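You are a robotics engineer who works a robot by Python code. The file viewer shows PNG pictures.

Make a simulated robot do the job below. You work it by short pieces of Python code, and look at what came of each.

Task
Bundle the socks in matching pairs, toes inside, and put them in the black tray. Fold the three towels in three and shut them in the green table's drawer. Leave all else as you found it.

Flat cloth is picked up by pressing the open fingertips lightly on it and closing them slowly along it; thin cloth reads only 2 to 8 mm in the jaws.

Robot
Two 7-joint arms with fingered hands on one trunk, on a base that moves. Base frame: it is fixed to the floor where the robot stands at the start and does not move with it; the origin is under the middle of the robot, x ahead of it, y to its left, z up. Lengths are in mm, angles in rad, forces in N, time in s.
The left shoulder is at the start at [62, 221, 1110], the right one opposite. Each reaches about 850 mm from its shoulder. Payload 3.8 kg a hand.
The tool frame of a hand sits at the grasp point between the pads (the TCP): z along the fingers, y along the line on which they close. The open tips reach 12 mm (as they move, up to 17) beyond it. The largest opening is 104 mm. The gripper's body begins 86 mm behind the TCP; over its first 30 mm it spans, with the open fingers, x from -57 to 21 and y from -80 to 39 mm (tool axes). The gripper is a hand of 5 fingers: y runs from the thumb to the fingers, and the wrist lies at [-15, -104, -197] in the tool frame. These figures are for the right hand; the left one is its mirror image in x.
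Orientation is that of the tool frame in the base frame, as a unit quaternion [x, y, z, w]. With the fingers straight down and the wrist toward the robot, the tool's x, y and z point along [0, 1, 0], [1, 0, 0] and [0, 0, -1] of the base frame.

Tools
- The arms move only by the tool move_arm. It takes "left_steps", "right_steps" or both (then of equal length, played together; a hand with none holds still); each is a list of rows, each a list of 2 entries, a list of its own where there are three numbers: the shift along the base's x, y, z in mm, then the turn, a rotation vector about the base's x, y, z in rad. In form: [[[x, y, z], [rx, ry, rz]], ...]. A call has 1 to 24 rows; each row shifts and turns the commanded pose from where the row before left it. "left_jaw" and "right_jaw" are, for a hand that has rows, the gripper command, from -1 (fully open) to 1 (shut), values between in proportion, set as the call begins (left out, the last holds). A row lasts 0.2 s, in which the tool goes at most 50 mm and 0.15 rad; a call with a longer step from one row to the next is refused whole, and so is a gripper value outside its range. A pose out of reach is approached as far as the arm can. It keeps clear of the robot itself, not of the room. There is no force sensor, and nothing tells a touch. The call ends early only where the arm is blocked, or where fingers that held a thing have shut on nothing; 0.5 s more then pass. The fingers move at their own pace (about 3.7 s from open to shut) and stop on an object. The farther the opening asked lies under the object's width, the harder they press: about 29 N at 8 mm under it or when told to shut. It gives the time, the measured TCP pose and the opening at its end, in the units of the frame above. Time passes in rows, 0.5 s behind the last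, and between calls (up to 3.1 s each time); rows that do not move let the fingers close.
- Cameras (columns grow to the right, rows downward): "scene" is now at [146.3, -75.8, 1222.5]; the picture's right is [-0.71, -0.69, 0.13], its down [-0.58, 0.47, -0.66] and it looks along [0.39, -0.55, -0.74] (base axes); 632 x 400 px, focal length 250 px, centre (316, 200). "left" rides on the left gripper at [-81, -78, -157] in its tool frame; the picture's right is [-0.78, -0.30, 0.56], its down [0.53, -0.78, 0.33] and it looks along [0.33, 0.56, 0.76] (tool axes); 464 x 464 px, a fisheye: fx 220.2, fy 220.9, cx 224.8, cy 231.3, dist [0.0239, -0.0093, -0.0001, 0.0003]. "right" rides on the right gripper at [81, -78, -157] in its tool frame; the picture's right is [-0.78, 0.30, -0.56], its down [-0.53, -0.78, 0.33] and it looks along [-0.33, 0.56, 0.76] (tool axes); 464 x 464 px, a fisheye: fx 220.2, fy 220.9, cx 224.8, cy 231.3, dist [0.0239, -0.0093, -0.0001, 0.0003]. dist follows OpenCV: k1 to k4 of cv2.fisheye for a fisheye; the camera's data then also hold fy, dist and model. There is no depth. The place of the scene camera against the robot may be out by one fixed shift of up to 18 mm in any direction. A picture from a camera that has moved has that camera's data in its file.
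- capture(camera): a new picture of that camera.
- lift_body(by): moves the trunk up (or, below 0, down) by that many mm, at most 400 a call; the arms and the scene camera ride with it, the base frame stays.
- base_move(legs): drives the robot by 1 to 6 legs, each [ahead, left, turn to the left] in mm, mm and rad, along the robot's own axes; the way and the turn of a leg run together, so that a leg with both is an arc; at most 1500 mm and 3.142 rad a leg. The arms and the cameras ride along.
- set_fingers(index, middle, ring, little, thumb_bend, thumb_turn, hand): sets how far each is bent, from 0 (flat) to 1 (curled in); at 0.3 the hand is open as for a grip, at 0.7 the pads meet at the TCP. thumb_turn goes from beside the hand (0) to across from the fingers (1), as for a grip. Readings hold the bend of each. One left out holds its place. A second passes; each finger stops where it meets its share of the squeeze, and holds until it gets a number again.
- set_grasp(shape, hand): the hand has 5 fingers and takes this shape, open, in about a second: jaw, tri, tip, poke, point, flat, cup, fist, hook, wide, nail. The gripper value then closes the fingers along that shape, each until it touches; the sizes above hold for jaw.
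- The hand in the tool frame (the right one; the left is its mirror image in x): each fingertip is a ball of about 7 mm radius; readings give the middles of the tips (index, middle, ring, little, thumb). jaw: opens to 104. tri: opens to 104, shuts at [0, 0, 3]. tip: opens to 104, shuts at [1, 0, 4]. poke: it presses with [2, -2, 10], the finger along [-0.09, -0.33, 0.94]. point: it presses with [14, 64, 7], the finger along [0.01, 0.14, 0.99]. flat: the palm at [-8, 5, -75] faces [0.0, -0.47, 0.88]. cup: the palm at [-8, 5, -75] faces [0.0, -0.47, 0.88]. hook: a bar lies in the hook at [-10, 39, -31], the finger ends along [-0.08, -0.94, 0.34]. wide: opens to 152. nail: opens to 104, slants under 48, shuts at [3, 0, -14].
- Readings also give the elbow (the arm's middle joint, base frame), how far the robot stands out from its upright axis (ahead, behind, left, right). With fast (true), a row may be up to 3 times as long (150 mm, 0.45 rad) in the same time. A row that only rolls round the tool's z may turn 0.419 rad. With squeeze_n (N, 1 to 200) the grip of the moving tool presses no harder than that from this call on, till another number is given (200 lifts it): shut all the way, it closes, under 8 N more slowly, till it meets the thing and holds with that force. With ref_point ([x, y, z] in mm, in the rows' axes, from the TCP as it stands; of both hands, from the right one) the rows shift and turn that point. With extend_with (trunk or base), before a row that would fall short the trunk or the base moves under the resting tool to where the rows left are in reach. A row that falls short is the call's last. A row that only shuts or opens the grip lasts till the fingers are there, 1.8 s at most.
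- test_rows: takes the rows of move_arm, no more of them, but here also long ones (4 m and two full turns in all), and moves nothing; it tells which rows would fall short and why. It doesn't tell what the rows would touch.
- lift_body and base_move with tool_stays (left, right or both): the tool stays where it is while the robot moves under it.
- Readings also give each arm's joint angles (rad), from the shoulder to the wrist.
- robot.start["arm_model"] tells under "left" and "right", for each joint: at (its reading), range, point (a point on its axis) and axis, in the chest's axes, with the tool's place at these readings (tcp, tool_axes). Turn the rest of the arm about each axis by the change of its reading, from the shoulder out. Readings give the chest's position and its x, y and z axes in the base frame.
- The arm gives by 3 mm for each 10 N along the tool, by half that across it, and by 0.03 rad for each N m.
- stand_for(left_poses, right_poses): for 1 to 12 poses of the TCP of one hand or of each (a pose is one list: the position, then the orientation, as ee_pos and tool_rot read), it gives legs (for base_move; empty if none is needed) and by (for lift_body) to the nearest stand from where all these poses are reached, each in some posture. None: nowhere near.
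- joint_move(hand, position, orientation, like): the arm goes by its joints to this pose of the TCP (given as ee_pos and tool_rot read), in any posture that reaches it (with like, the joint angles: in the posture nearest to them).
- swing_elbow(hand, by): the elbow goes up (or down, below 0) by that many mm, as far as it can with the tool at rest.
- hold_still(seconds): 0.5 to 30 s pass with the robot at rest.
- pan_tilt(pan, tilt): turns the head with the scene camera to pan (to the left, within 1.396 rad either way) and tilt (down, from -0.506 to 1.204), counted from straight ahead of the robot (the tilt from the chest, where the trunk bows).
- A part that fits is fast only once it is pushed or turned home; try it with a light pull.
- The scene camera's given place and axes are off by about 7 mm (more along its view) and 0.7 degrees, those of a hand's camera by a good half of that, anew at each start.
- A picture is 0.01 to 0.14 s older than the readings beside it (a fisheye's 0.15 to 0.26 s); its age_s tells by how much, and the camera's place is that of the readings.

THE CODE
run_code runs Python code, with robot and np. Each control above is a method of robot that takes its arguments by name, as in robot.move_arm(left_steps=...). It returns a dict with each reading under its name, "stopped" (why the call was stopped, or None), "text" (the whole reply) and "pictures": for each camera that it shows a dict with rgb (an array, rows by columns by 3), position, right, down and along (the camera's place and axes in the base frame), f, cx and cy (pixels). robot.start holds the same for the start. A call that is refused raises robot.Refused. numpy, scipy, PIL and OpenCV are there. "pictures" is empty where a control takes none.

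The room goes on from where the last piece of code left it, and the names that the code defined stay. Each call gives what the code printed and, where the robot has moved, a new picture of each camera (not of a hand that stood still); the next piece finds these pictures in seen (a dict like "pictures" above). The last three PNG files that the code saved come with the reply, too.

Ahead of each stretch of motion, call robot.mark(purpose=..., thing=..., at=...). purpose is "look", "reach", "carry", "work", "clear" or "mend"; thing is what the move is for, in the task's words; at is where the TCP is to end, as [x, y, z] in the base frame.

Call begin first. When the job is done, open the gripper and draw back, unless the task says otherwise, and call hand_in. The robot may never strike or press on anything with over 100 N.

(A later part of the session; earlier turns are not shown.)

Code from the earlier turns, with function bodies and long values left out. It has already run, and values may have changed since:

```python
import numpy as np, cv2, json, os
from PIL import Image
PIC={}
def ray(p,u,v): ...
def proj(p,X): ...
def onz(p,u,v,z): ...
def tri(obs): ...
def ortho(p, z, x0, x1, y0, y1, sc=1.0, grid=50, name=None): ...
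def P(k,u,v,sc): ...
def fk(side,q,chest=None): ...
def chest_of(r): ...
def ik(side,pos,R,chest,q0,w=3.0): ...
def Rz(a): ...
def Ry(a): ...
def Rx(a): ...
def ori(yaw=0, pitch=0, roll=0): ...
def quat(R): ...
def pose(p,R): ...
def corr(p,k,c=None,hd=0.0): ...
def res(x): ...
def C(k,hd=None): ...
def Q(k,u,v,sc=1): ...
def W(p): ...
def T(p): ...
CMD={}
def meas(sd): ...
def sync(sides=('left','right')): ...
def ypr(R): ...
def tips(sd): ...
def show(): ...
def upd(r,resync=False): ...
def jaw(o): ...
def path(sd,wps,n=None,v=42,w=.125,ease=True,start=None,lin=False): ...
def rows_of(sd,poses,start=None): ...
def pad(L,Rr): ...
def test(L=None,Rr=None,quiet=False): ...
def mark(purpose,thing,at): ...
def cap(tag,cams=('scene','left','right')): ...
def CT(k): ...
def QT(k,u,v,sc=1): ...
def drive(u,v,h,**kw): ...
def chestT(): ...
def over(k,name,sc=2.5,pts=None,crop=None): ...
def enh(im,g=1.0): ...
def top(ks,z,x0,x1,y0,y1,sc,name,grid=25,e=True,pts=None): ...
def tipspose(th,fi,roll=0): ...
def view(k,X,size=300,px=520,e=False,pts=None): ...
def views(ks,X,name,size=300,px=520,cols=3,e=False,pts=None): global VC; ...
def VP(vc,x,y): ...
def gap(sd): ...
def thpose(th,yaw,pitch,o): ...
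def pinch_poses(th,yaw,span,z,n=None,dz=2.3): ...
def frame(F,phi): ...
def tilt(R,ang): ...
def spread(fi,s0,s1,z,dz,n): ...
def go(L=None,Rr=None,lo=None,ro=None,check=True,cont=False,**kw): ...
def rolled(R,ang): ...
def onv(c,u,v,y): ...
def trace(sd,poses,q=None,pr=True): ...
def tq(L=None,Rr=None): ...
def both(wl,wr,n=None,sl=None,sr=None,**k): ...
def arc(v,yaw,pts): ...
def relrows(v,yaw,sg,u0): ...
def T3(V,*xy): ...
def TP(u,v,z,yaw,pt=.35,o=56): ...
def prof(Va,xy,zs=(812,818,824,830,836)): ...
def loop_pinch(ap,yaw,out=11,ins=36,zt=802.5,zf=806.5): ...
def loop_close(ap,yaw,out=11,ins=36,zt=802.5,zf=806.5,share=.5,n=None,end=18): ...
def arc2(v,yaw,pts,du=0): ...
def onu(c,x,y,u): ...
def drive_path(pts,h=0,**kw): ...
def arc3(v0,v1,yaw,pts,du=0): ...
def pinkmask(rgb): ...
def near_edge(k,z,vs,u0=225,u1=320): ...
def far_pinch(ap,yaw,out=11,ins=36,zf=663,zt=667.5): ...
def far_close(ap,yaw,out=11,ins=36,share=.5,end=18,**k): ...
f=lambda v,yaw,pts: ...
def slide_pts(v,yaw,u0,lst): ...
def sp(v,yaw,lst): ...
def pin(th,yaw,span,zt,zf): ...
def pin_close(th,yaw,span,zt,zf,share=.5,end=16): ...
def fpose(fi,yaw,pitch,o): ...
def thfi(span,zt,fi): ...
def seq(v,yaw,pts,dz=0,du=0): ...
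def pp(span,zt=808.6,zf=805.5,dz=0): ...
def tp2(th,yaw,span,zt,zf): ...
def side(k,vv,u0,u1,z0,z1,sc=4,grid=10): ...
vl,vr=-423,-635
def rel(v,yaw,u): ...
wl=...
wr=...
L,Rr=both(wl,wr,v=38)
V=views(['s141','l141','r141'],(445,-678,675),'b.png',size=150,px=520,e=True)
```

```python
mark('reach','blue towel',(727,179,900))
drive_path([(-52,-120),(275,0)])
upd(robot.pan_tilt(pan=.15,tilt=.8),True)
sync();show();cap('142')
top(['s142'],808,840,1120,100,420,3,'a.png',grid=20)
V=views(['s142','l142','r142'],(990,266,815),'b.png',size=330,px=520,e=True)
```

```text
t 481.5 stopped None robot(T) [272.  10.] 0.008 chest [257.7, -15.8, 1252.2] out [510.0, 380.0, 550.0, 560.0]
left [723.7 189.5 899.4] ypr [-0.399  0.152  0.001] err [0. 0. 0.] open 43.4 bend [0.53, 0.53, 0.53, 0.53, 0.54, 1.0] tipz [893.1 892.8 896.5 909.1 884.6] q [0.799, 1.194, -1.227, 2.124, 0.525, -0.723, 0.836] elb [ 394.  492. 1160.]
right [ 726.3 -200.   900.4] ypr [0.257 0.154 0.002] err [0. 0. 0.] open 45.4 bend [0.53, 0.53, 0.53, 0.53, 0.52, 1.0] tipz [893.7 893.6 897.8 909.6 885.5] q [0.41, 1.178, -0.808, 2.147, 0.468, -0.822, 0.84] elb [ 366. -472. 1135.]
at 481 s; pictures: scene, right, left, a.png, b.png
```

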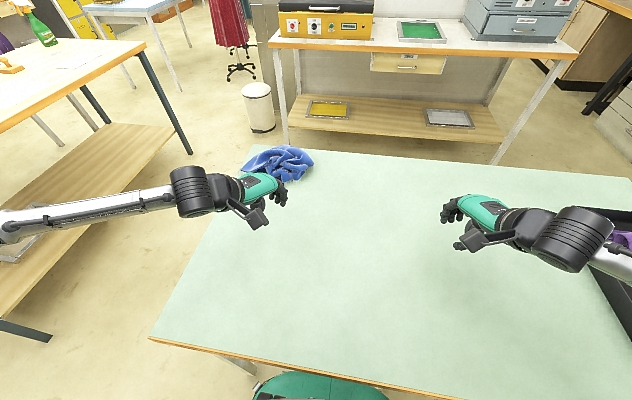

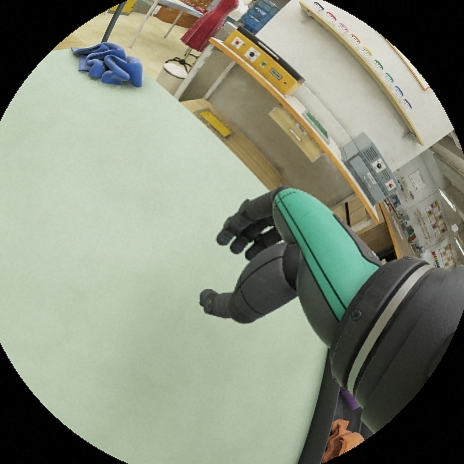

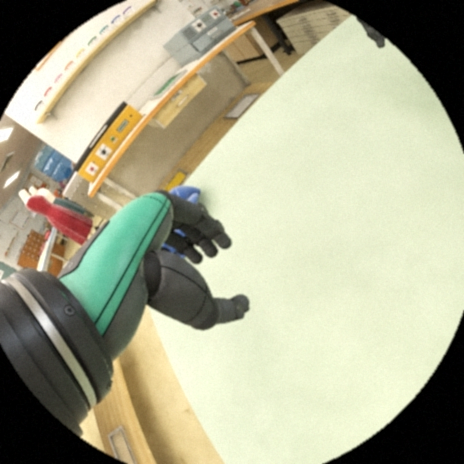

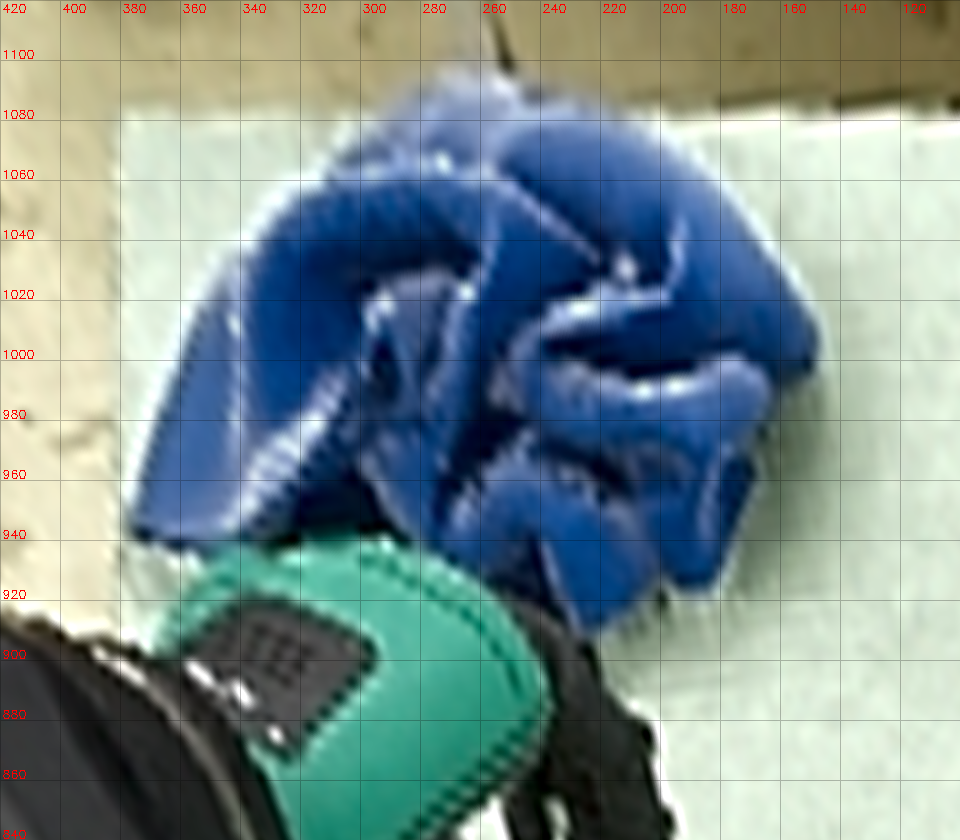

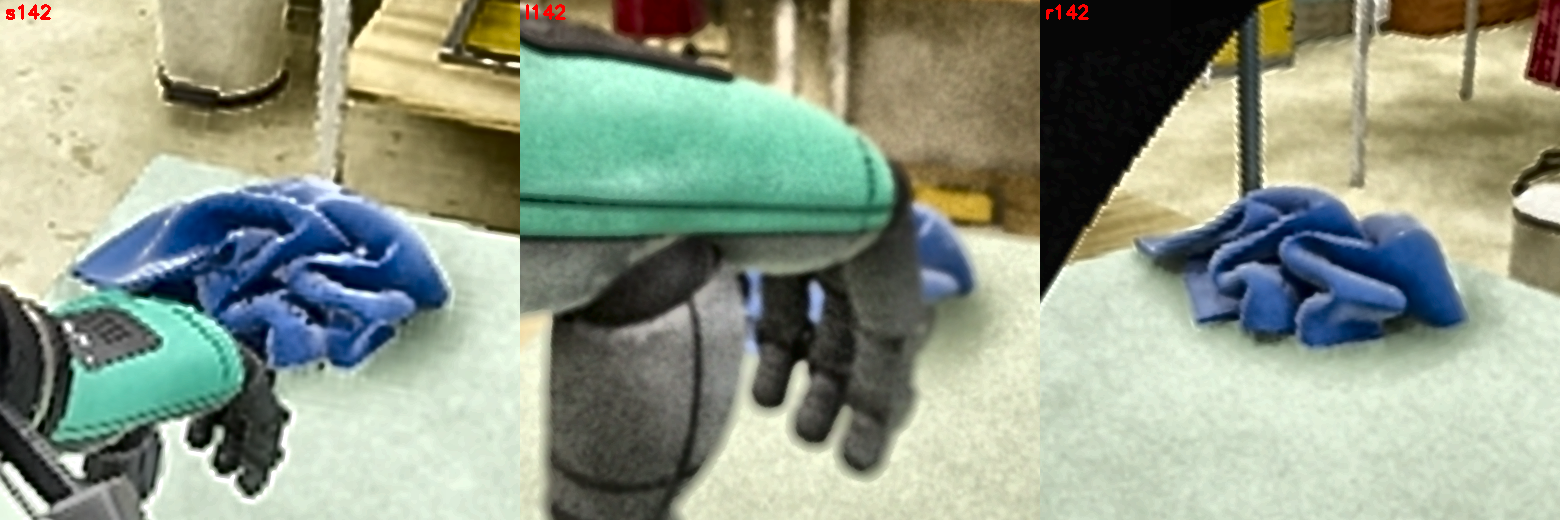

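```python
X=np.array([960,266,812.]);sc=[]
for k in PIC:
    c=CT(k);d=np.linalg.norm(X-c['position']);uv=proj(c,X)[0];h,w=c['rgb'].shape[:2]
    a=(X-c['position'])/d
    if 20<uv[0]<w-20 and 20<uv[1]<h-20 and a@c['along']>.3:
        im,_=view(k,X,260,100);b=((im[...,2].astype(int)-im[...,0]>40)).mean()
        if b>.08: sc.append((round(d),k,round(b,2),c['position'].round(0)))
sc.sort(key=lambda x:x[0]);print(sc[:14])
V=views([s[1] for s in sc[:5]]+['s141'],X,'a.png',size=300,px=520,e=True)
```

```text
[(312, 'r5', np.float64(0.19), array([694., 242., 973.])), (312, 'r6', np.float64(0.19), array([694., 242., 973.])), (327, 'r4', np.float64(0.2), array([ 698.,  238., 1005.])), (385, 'l84', np.float64(0.27), array([ 818.,  -37., 1003.])), (387, 'r28', np.float64(0.15), array([689.,  46., 978.])), (387, 'l43', np.float64(0.18), array([ 722.,  152., 1095.])), (388, 'r39', np.float64(0.15), array([674.,  57., 970.])), (388, 'l44', np.float64(0.17), array([ 721.,  152., 1095.])), (388, 'l45', np.float64(0.18), array([ 721.,  152., 1095.])), (388, 'l46', np.float64(0.17), array([ 721.,  152., 1095.])), (412, 'l85', np.float64(0.2), array([ 805.,  -29., 1054.])), (419, 'l64', np.float64(0.33), array([717., -30., 981.])), (420, 'r7', np.float64(0.25), array([ 668.,  227., 1112.])), (425, 'r44', np.float64(0.15), array([782., -86., 969.]))]
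at 481 s; pictures: a.png
```

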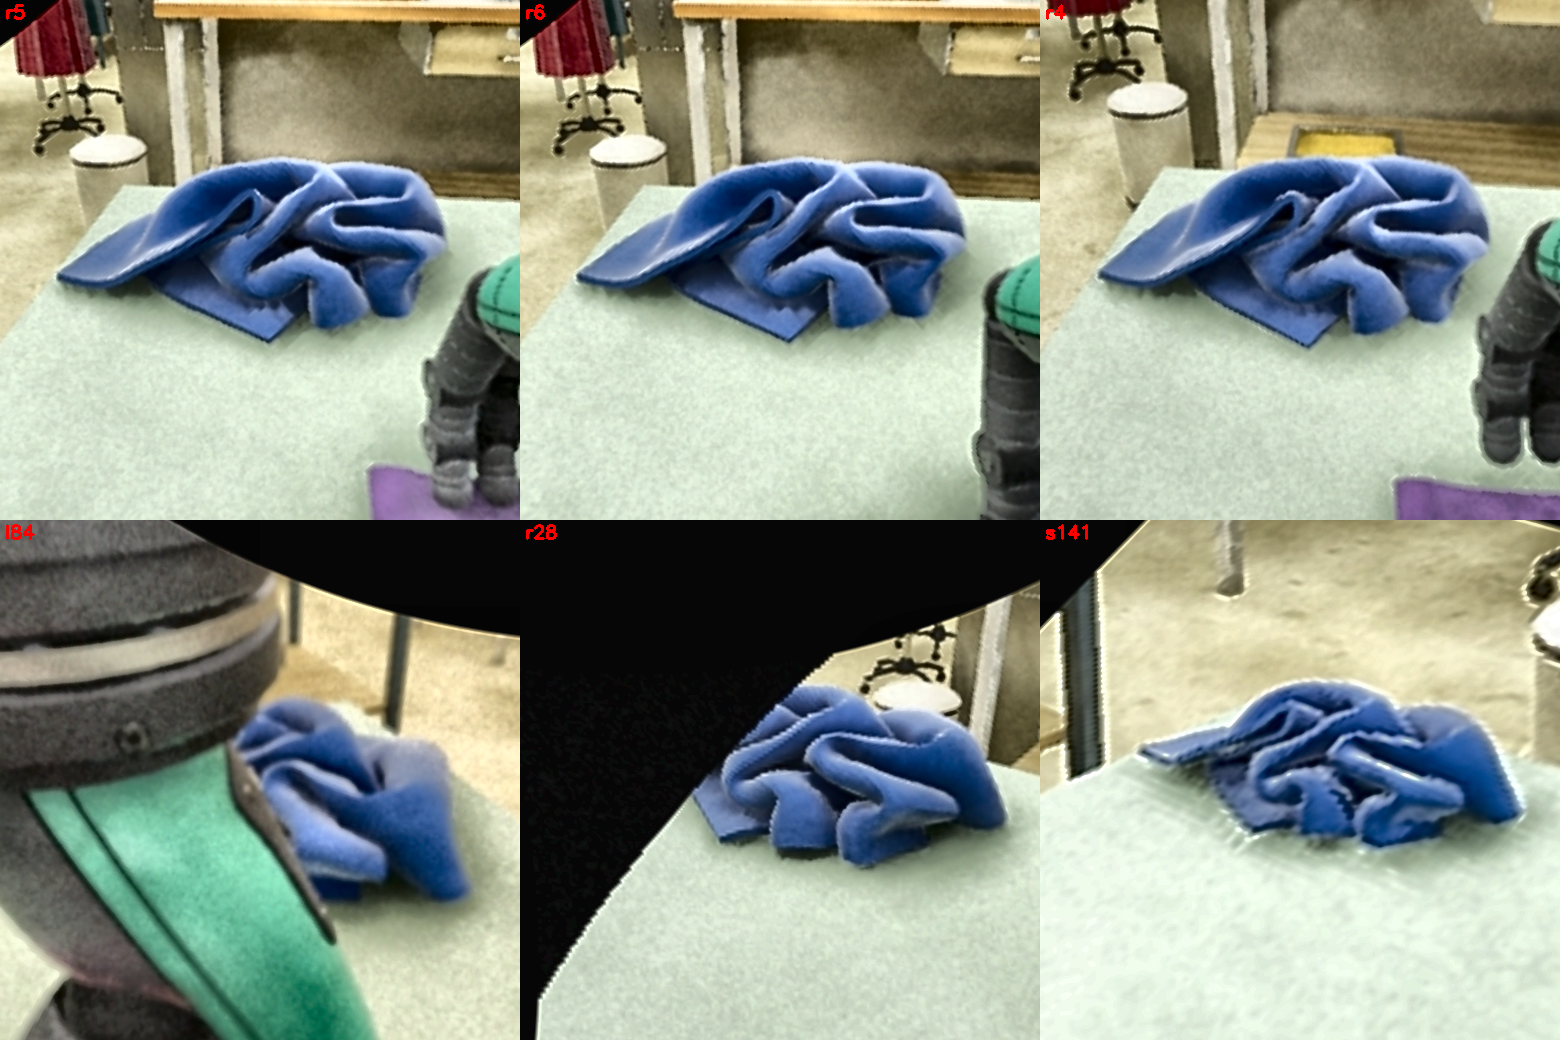

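```python
V=views(['r5','r7','l45','r142','s142','s141'],(955,345,812),'a.png',size=140,px=520,e=True)
```

```text
at 481 s; pictures: a.png
```

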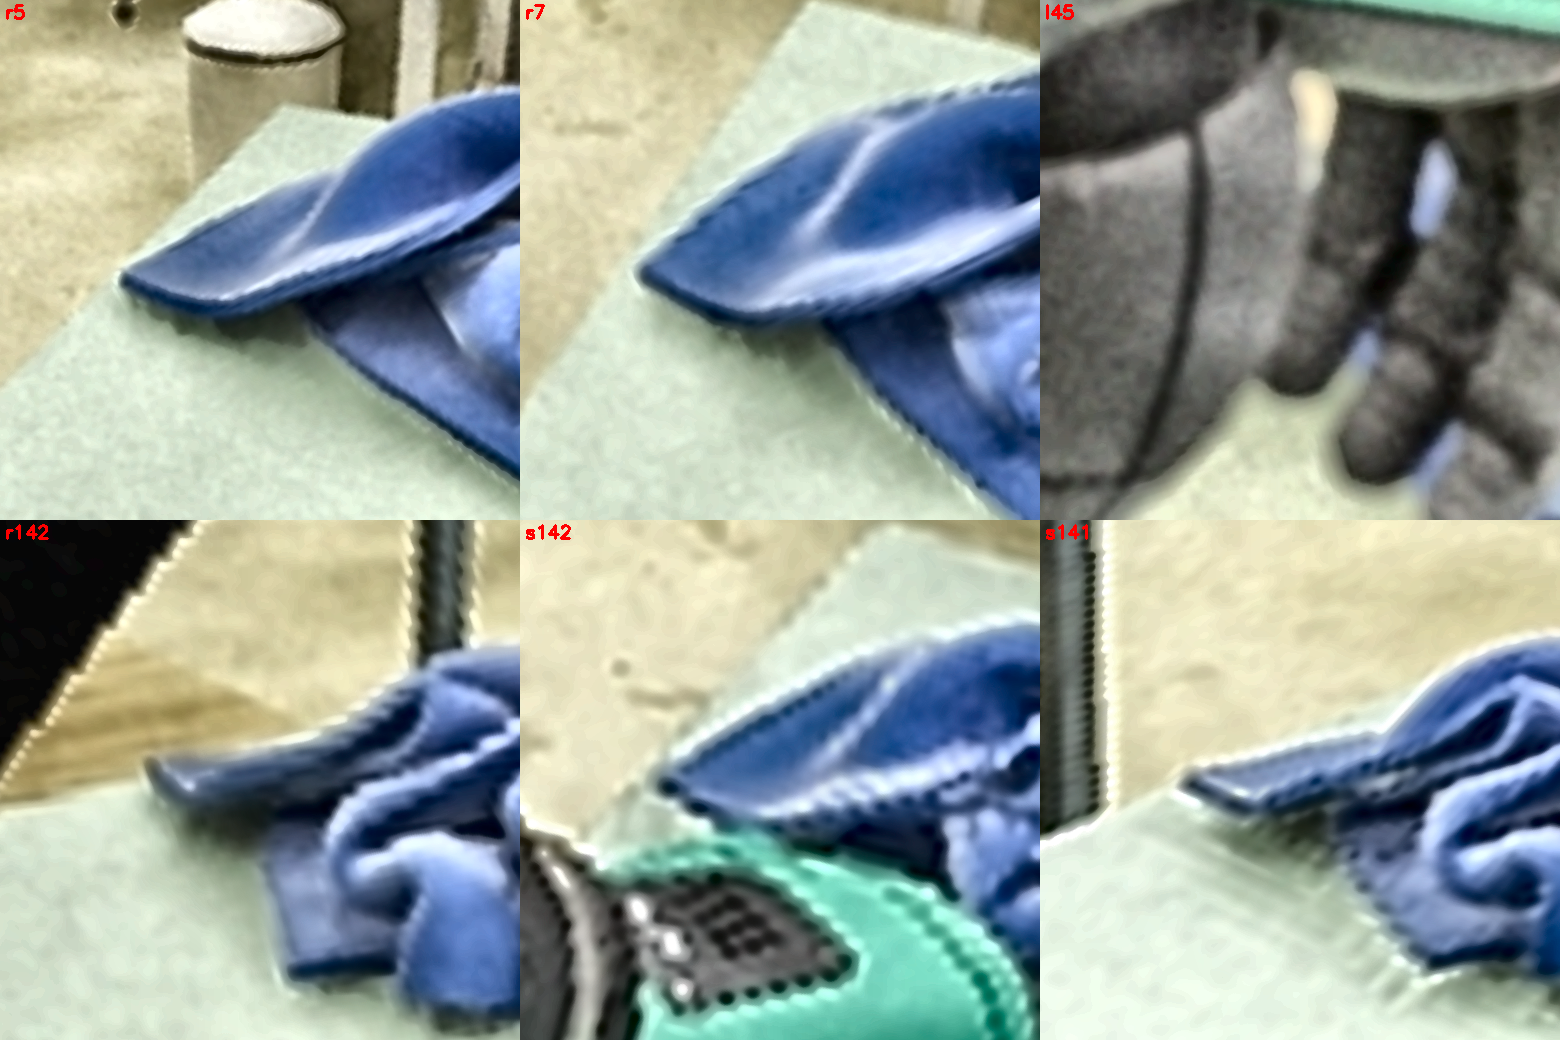

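```python
print(T3(V,(121,278),(639,272),(148,765),(663,785),(1180,782)))
top(['r5','r7','s141'],804,870,1060,190,400,2.5,'a.png',grid=20)
```

```text
(array([941.1, 377.8, 807.4]), [1.9, 2.4, 1.7, 3.9, 1.5])
at 481 s; pictures: a.png
```

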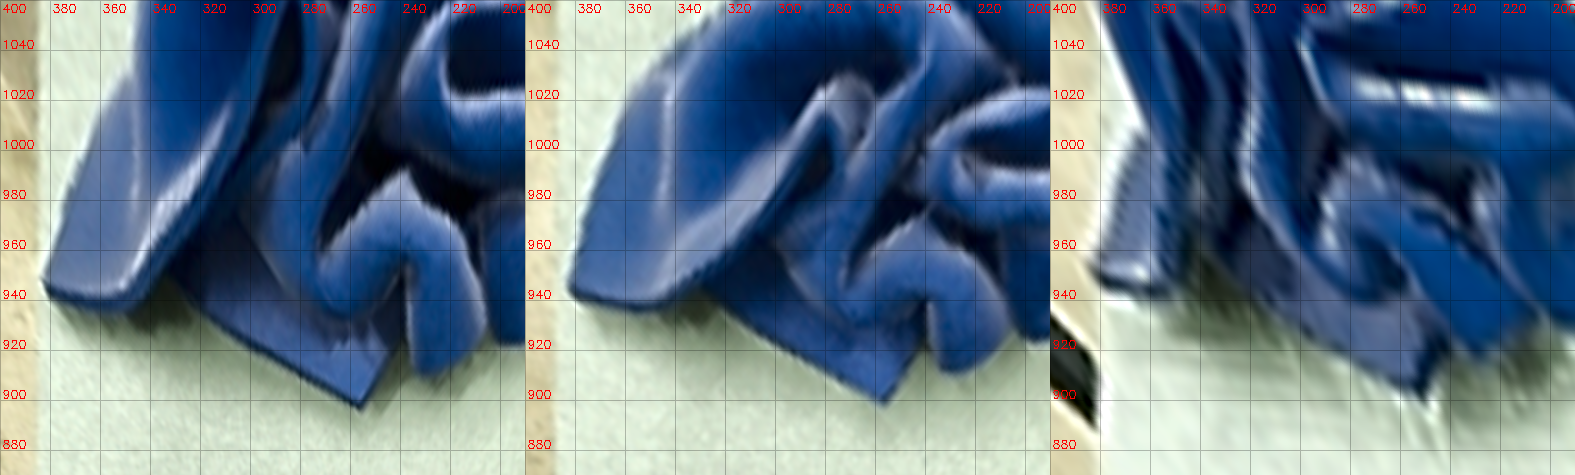

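```python
FB=np.array([916.,268,0]);yb=-.45
wl=[((820,250,880),ori(-.42,.05,0)),fpose(FB+[-6,2,835],yb,-.06,44),fpose(FB+[-3,1,818],yb,-.08,44)]
L=path('left',wl)
print(len(L),tq(L,None)['text'][:60])
mark('reach','blue towel',L[-1][0])
go(L,None,lo=44)
show();cap('143')
top(['l143','s143'],804,860,1090,140,400,3,'a.png',grid=20,pts=list(tips('left')))
V=views(['l143','s143','r143'],(940,290,812),'b.png',size=220,px=520,e=True)
```

```text
7 every row is in reach
left fingertips at the last pose, as n
t 483.8 stopped None robot(T) [272.  10.] 0.008 chest [257.8, -15.9, 1252.2] out [690.0, 380.0, 460.0, 560.0]
left [887.9 282.4 831.5] ypr [-0.448 -0.082 -0.002] err [0.7 0.9 0.7] open 43.4 bend [0.53, 0.53, 0.53, 0.53, 0.54, 1.0] tipz [818.6 818.1 821.6 833.8 823.7] q [1.061, 0.7, -1.248, 1.023, 1.356, -0.756, -0.218] elb [ 506.  398. 1131.]
right [ 726.4 -200.   900.4] ypr [0.257 0.154 0.002] err [0.1 0.  0. ] open 45.4 bend [0.53, 0.53, 0.53, 0.53, 0.52, 1.0] tipz [893.7 893.6 897.8 909.6 885.5] q [0.41, 1.178, -0.808, 2.147, 0.468, -0.822, 0.84] elb [ 366. -472. 1135.]
at 484 s; pictures: scene, left, a.png, b.png
```

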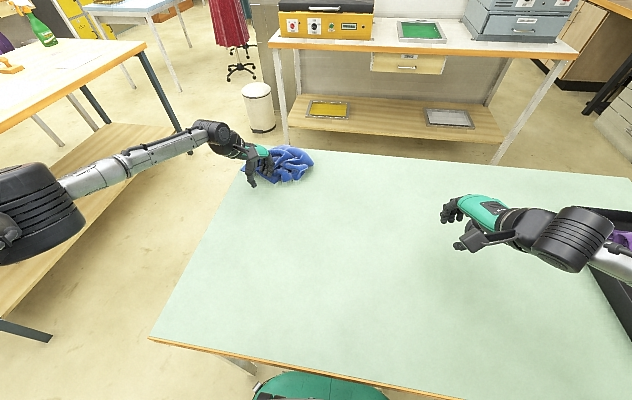

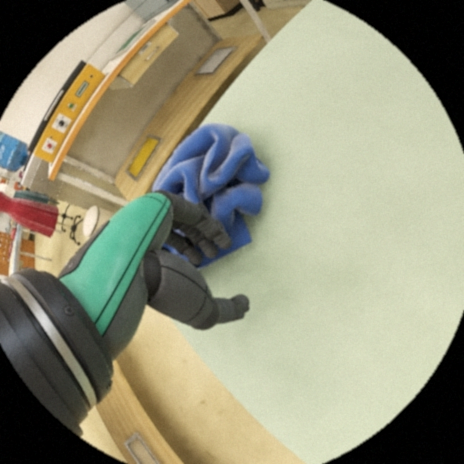

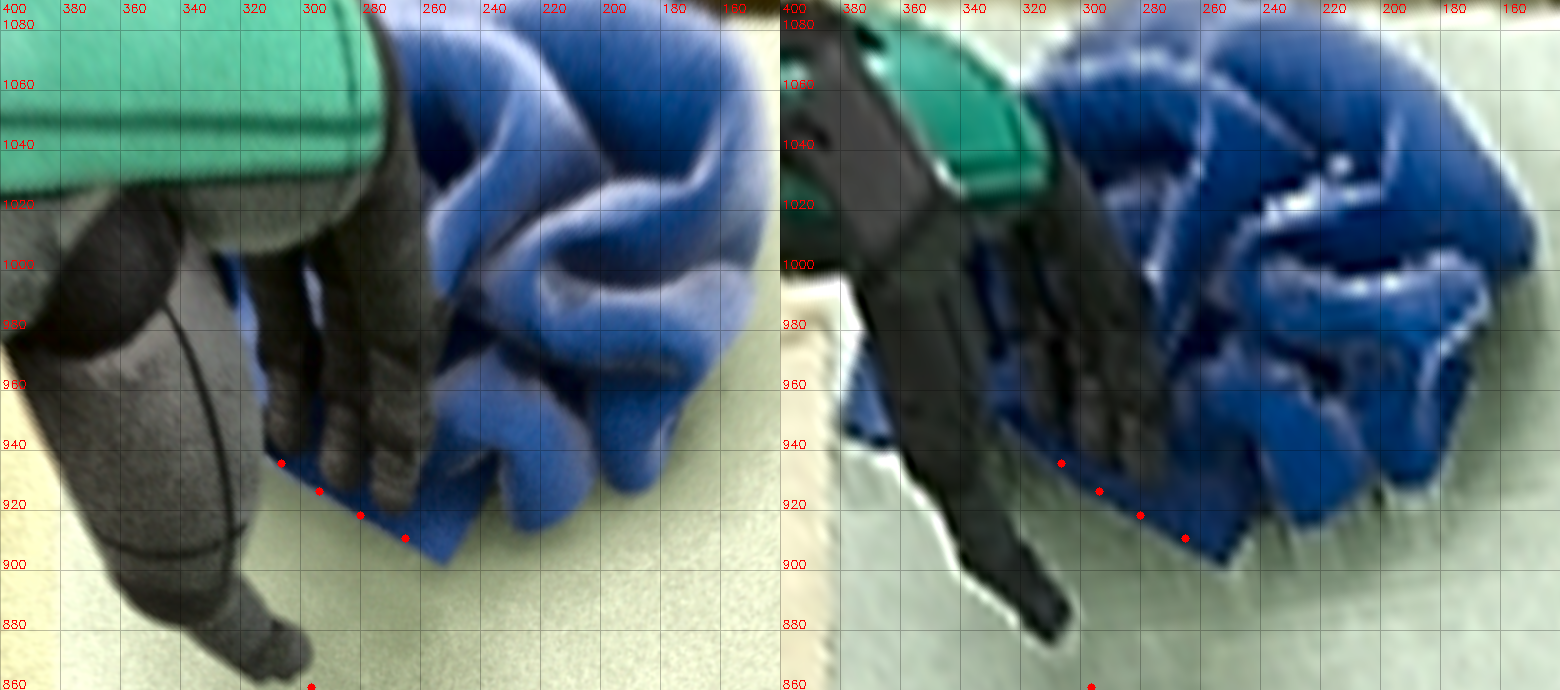

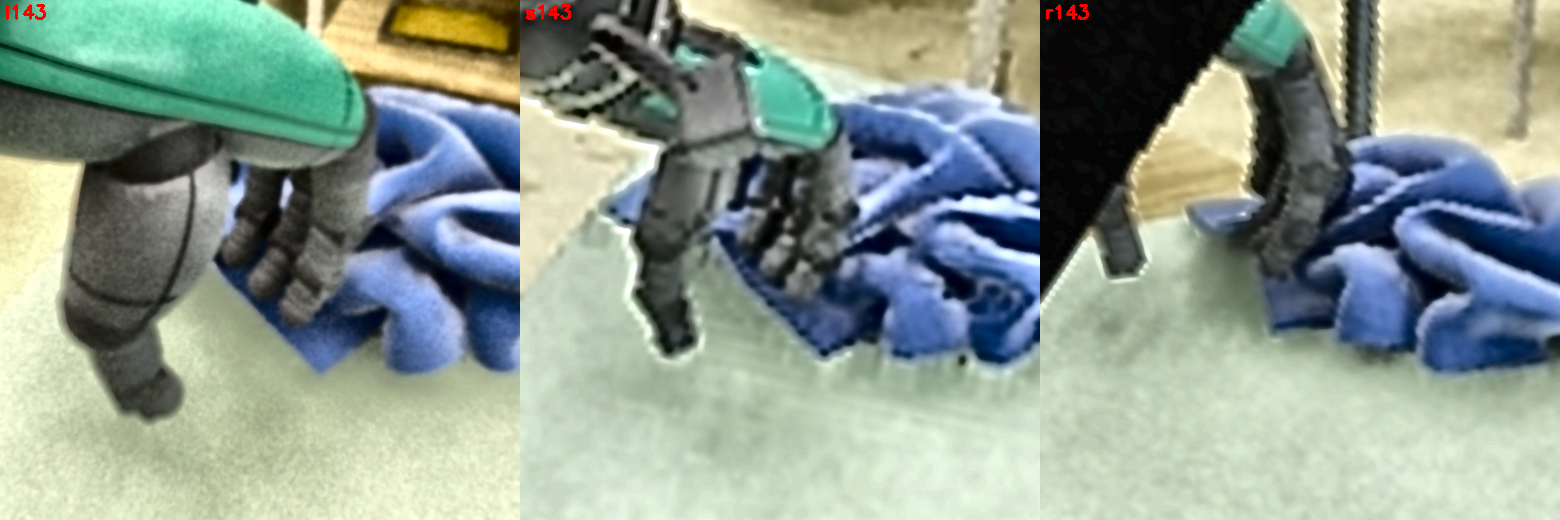

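```python
FB=np.array([920.5,265.5,0])
L0=[fpose(FB+[-2,1,812],yb,-.08,44),fpose(FB+[0,0,805],yb,-.08,44),fpose(FB+[0,0,801.8],yb,-.08,44)]
L1=path('left',[fpose((862,243,801.6),-.45,-.08,44),fpose((805,160,801.5),-.45,-.08,44),fpose((745,100,801.5),-.5,-.08,44),fpose((668,78,801.5),-.55,-.08,44)],start=L0[-1],v=26)
L2=[fpose((668,78,z),-.55,-.08,44) for z in (806,822)]
print(len(L1),tq(L0+L1+L2,None)['text'][:60])
mark('work','blue towel',L1[-1][0])
go(L0+L1,None)
show();cap('144')
top(['l144','s144'],804,600,1000,-100,300,2,'a.png',grid=20)
V=views(['l144','s144','r144'],(760,110,812),'b.png',size=340,px=520,e=True)
```

```text
15 every row is in reach
left fingertips at the last pose, as n
t 487.9 stopped None robot(T) [272.  10.] 0.008 chest [257.8, -16.0, 1251.6] out [510.0, 380.0, 500.0, 560.0]
left [645.8  92.8 818.2] ypr [-0.55  -0.069 -0.004] err [ 2.2 -0.2  3.9] open 44.2 bend [0.53, 0.53, 0.53, 0.53, 0.54, 1.0] tipz [805.7 805.6 808.6 820.8 810. ] q [0.78, 0.895, -1.401, 2.07, 0.466, -0.946, 0.808] elb [ 437.  442. 1100.]
right [ 726.1 -200.   900.5] ypr [0.257 0.154 0.002] err [-0.2  0.1  0.1] open 45.4 bend [0.53, 0.53, 0.53, 0.53, 0.52, 1.0] tipz [893.8 893.7 897.9 909.7 885.6] q [0.412, 1.18, -0.806, 2.149, 0.469, -0.822, 0.84] elb [ 366. -473. 1135.]
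at 488 s; pictures: scene, left, a.png, b.png
```

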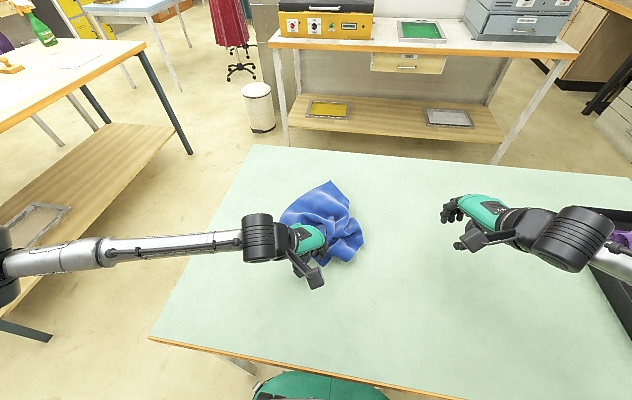

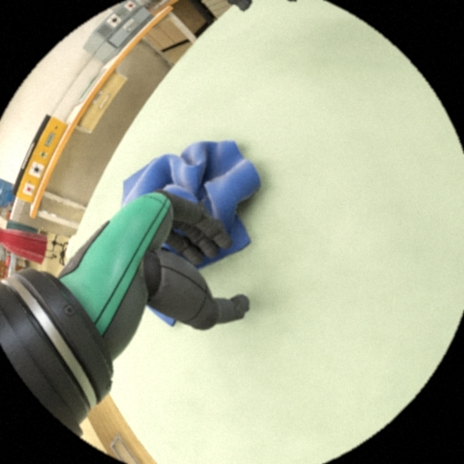

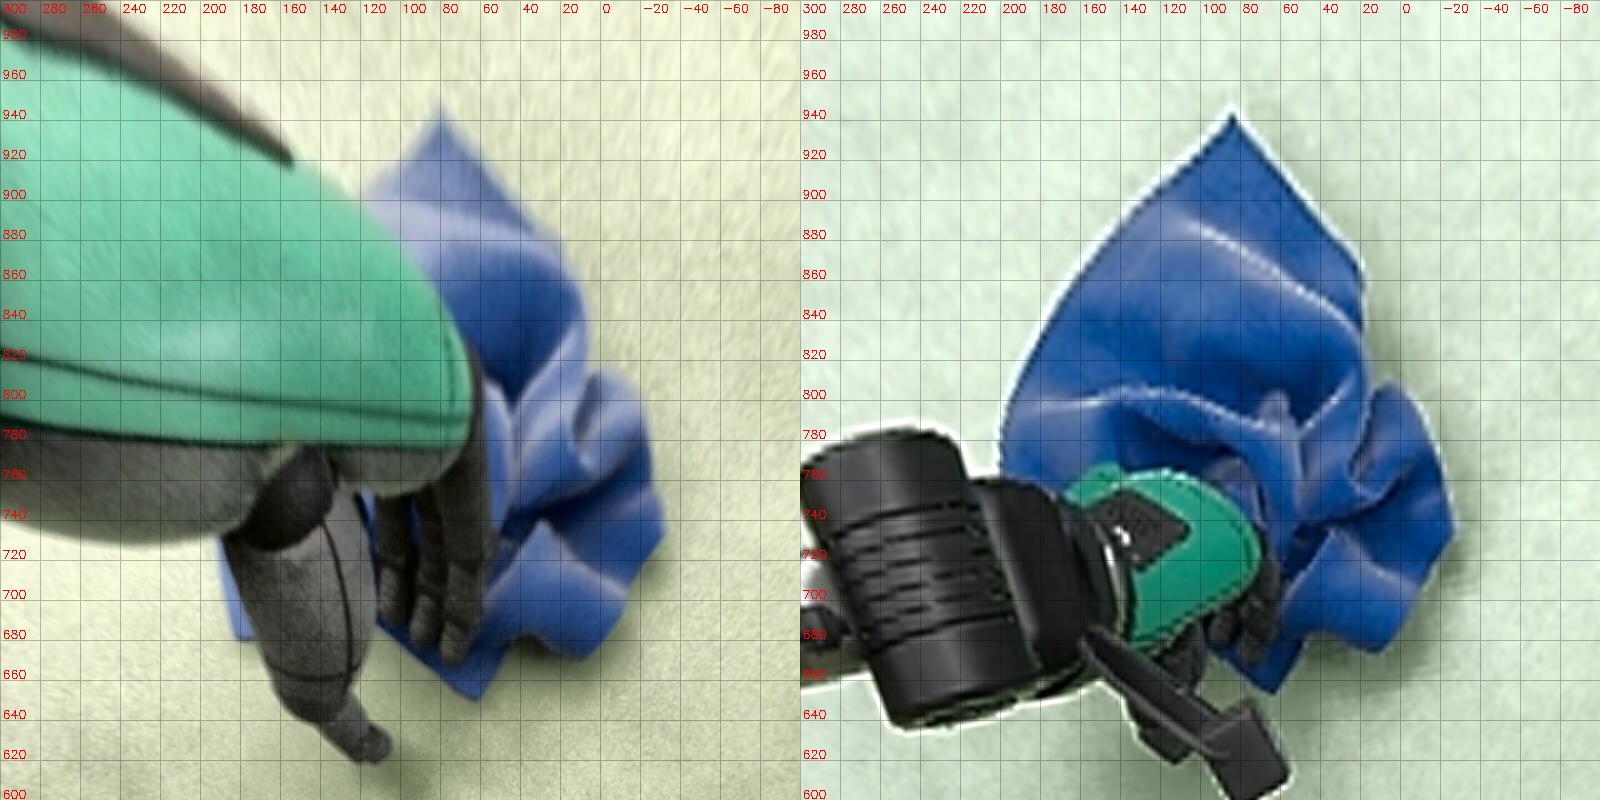

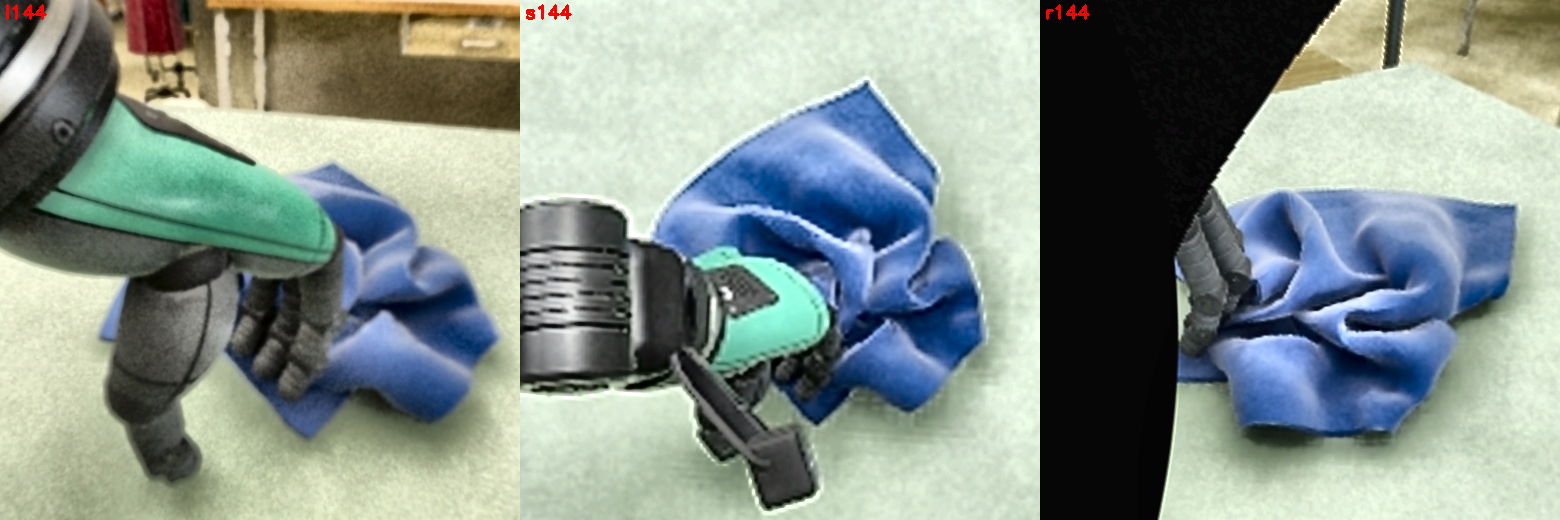

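```python
ya=-.75;Ac=np.array([682.,185]);da=np.array([np.cos(ya),np.sin(ya)])
(pA,RA),oA,clA=pinch_poses(Ac+11*da,ya,52,801.8,dz=2.5)
L=[fpose((668,78,z),-.55,-.08,44) for z in (809,826)]
L+=path('left',[((655,125,866),ori(-.62,-.02,0)),(pA+[-14,14,48],RA)],start=L[-1])
Rr=path('right',[((640,-120,885),ori(.45,.05,0))],n=len(L))
print(len(L),oA,tq(L,Rr)['text'][:60])
mark('reach','blue towel',pA)
go(L,Rr,lo=oA,ro=40)
show();cap('145')
top(['l145','s145','r145'],806,620,860,0,230,2.2,'a.png',grid=20)
V=views(['l145','s145','r145'],(700,130,812),'b.png',size=240,px=520,e=True)
```

```text
6 38.06006146750121 every row is in reach
left fingertips at the last pose, as n
t 489.6 stopped None robot(T) [272.  10.] 0.008 chest [258.2, -15.9, 1251.9] out [490.0, 380.0, 550.0, 540.0]
left [696.3 175.1 862.6] ypr [-0.749  0.048  0.003] err [1.4 1.2 1.1] open 38.4 bend [0.55, 0.55, 0.55, 0.55, 0.55, 1.0] tipz [852.4 852.7 857.1 870.  850. ] q [0.927, 1.166, -1.4, 2.019, 0.942, -0.592, 0.253] elb [ 408.  488. 1163.]
right [ 639.9 -119.5  884.8] ypr [0.445 0.052 0.002] err [-0.1  0.5 -0.2] open 40.6 bend [0.55, 0.54, 0.55, 0.54, 0.54, 1.0] tipz [874.7 874.6 879.2 891.1 873.2] q [0.37, 1.091, -0.909, 2.33, 0.408, -0.986, 0.777] elb [ 366. -459. 1109.]
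at 490 s; pictures: scene, right, left, a.png, b.png
```

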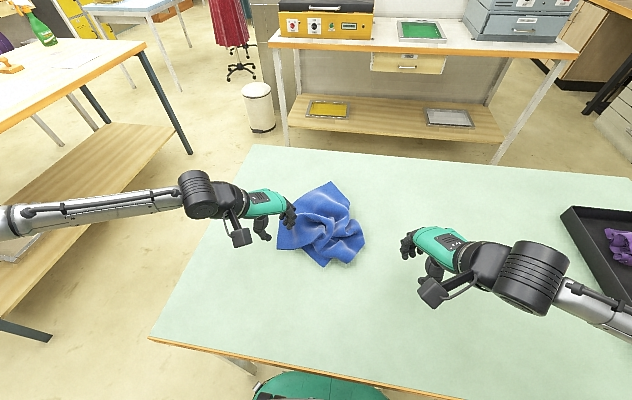

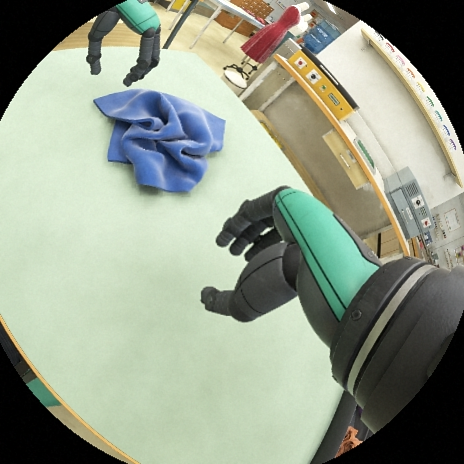

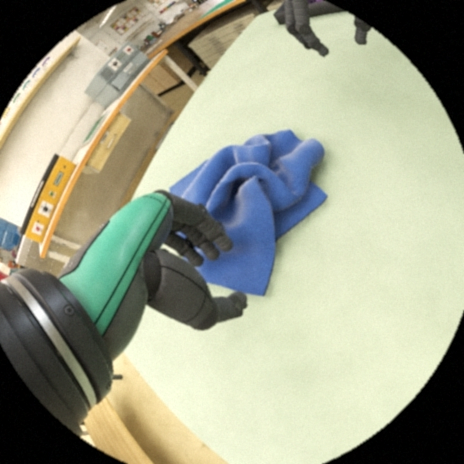

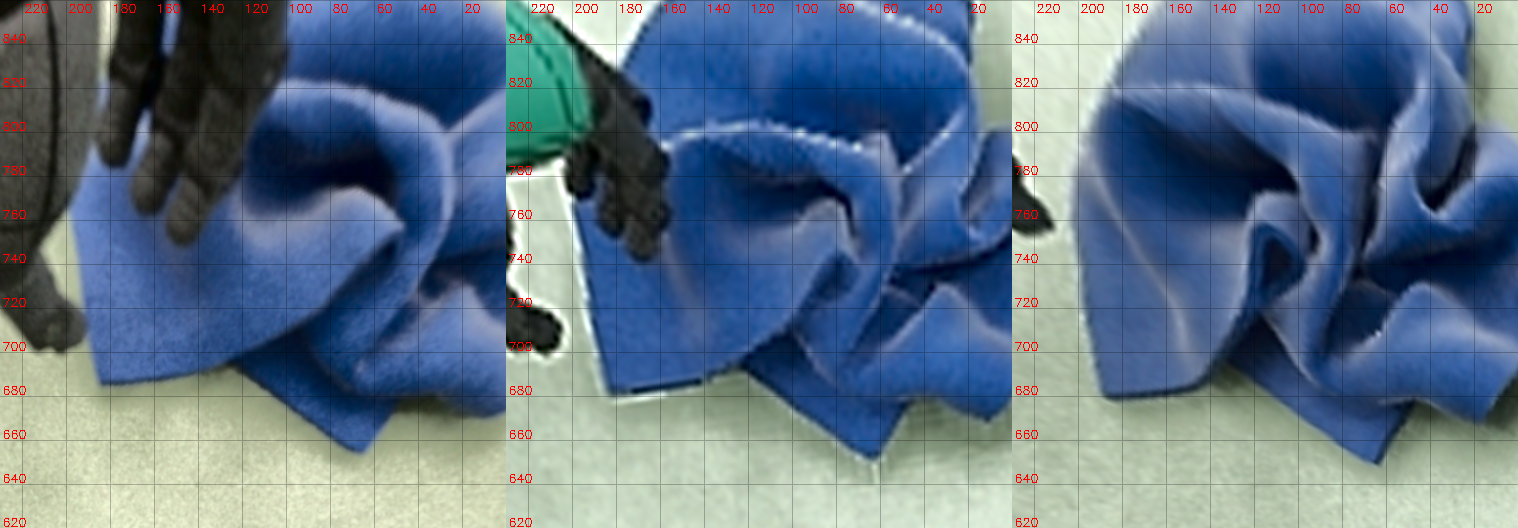

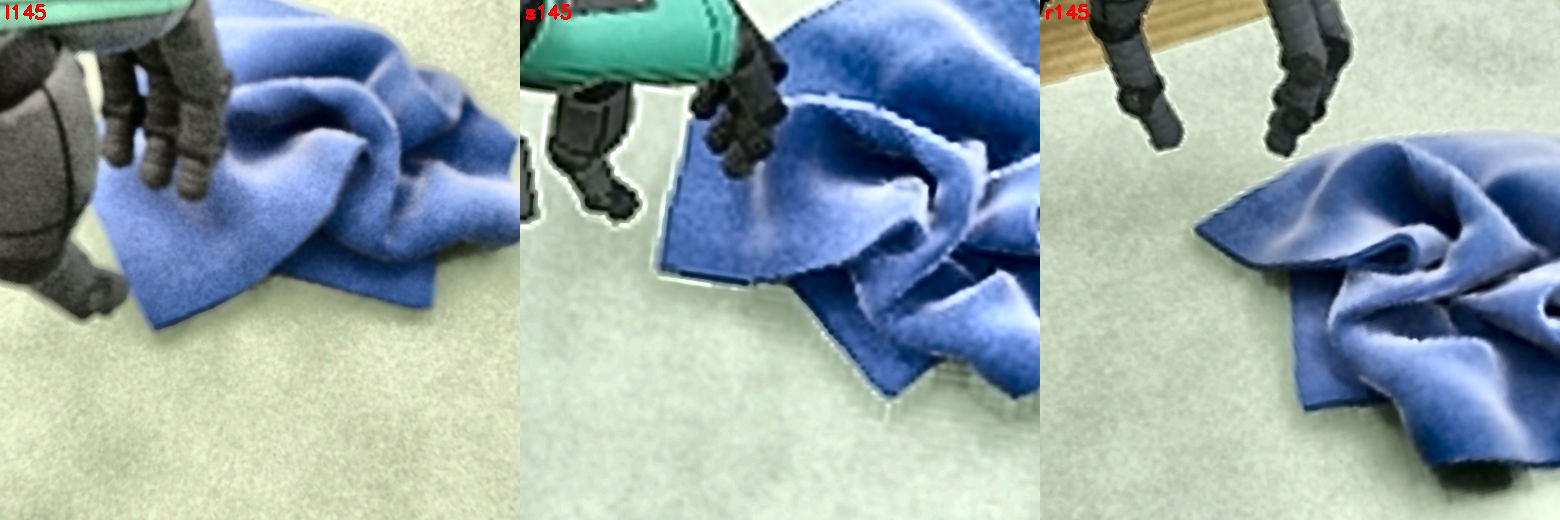

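```python
ya=-.7;Ac=np.array([683.5,184]);da=np.array([np.cos(ya),np.sin(ya)])
th=Ac-11*da;spn=46
pA,RA,oA=pin(th,ya,spn,802,803.6)
L=path('left',[(pA+[-1,1,14],RA)],n=3)+[(pA+[0,0,5],RA),(pA,RA)]
Lc=pin_close(th,ya,spn,802,803.6,share=.5)
print(oA,tq(L+Lc,None)['text'][:60])
mark('reach','blue towel',pA)
go(L,None,lo=oA)
print(tips('left').round(1))
go(Lc,None,lo=0)
show();print(gap('left'));cap('146')
V=views(['l146','s146','r146'],(695,172,812),'b.png',size=130,px=520,e=True)
```

```text
32.027817675835976 every row is in reach
left fingertips at the last pose, as n
[[707.1 157.2 812.3]
 [718.7 170.6 811.6]
 [730.5 182.  816. ]
 [740.9 194.  827.8]
 [675.5 192.1 810.6]]
t 492.9 stopped None robot(T) [272.  10.] 0.008 chest [257.5, -16.2, 1251.9] out [470.0, 380.0, 540.0, 540.0]
left [692.8 176.6 816.2] ypr [-0.702  0.098  0.003] err [0.4 0.1 2.9] open 0.0 bend [0.71, 0.71, 0.72, 0.72, 0.7, 1.0] tipz [804.9 806.1 809.6 821.6 806.2] q [0.784, 1.127, -1.384, 1.944, 0.719, -0.463, 0.401] elb [ 402.  483. 1142.]
right [ 639.6 -120.   884.9] ypr [0.445 0.053 0.005] err [-0.4  0.  -0.1] open 40.6 bend [0.55, 0.54, 0.55, 0.54, 0.54, 1.0] tipz [874.9 874.7 879.3 891.1 873.3] q [0.37, 1.093, -0.909, 2.33, 0.41, -0.984, 0.777] elb [ 366. -459. 1109.]
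5.7
at 493 s; pictures: scene, left, b.png
```

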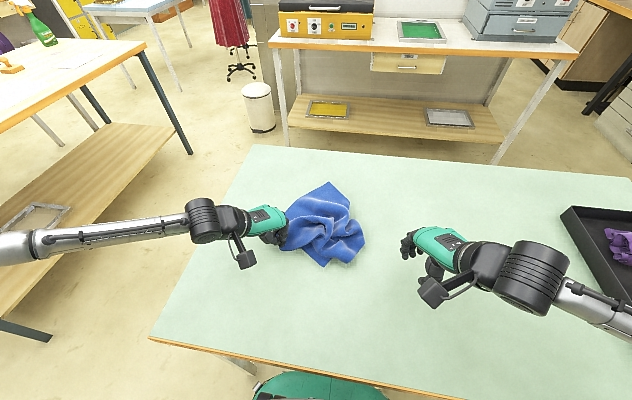

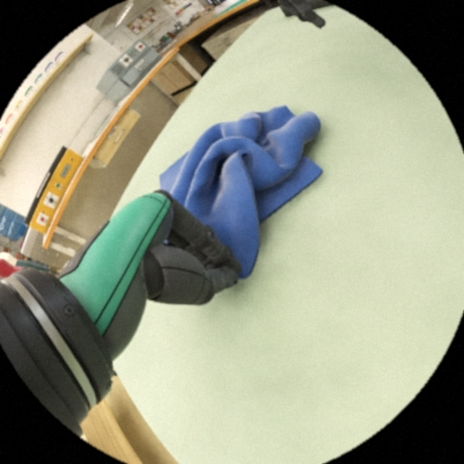

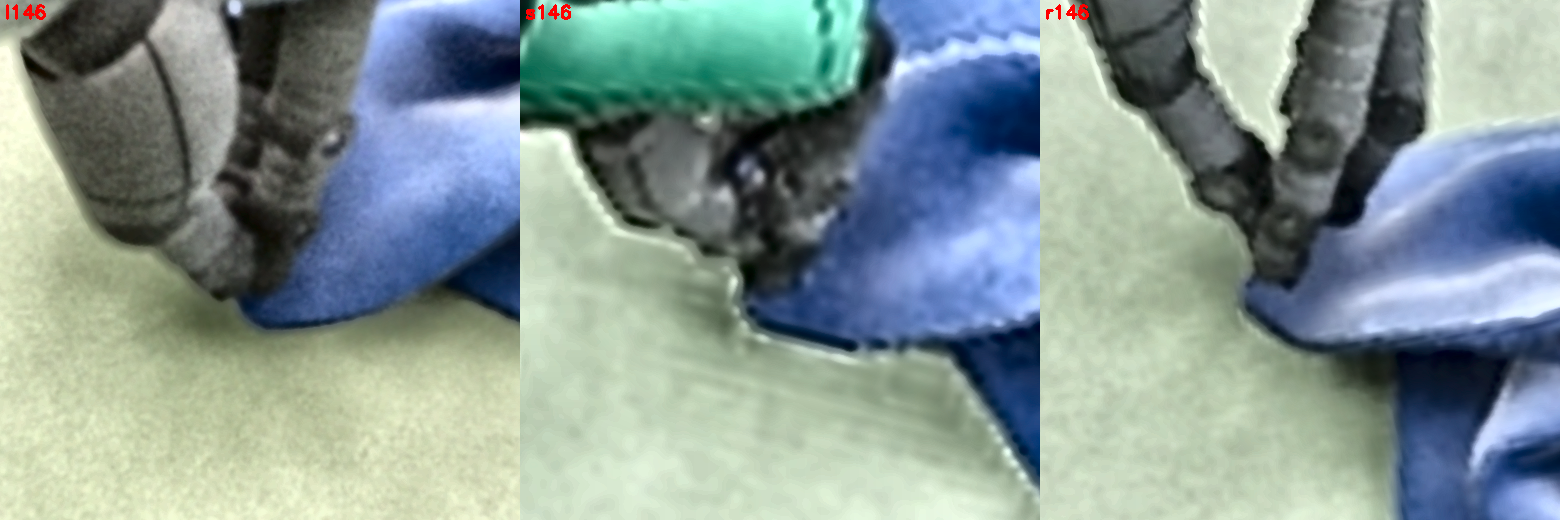

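```python
p=CMD['left'][0];R=CMD['left'][1]
L=path('left',[(p+[-1,2,10],R),(p+[-6,18,30],R)],v=12,ease=False)
mark('work','blue towel',L[-1][0])
go(L,None)
show();print(gap('left'));cap('147')
V=views(['l147','s147','r147'],(690,185,825),'b.png',size=130,px=520,e=True)
```

```text
t 494.4 stopped None robot(T) [272.  10.] 0.008 chest [257.9, -15.9, 1251.9] out [470.0, 380.0, 560.0, 540.0]
left [686.6 195.5 844. ] ypr [-0.699  0.103 -0.003] err [0.2 1.  0.7] open 0.0 bend [0.7, 0.71, 0.71, 0.71, 0.7, 1.0] tipz [833.3 833.2 838.3 850.  836.1] q [0.824, 1.232, -1.382, 2.025, 0.824, -0.459, 0.34] elb [ 387.  497. 1165.]
right [ 639.9 -119.8  884.8] ypr [0.445 0.053 0.005] err [-0.1  0.2 -0.2] open 40.6 bend [0.55, 0.54, 0.55, 0.54, 0.54, 1.0] tipz [874.8 874.6 879.2 891.  873.2] q [0.37, 1.093, -0.909, 2.33, 0.41, -0.986, 0.777] elb [ 366. -459. 1109.]
2.4
at 495 s; pictures: scene, left, b.png
```

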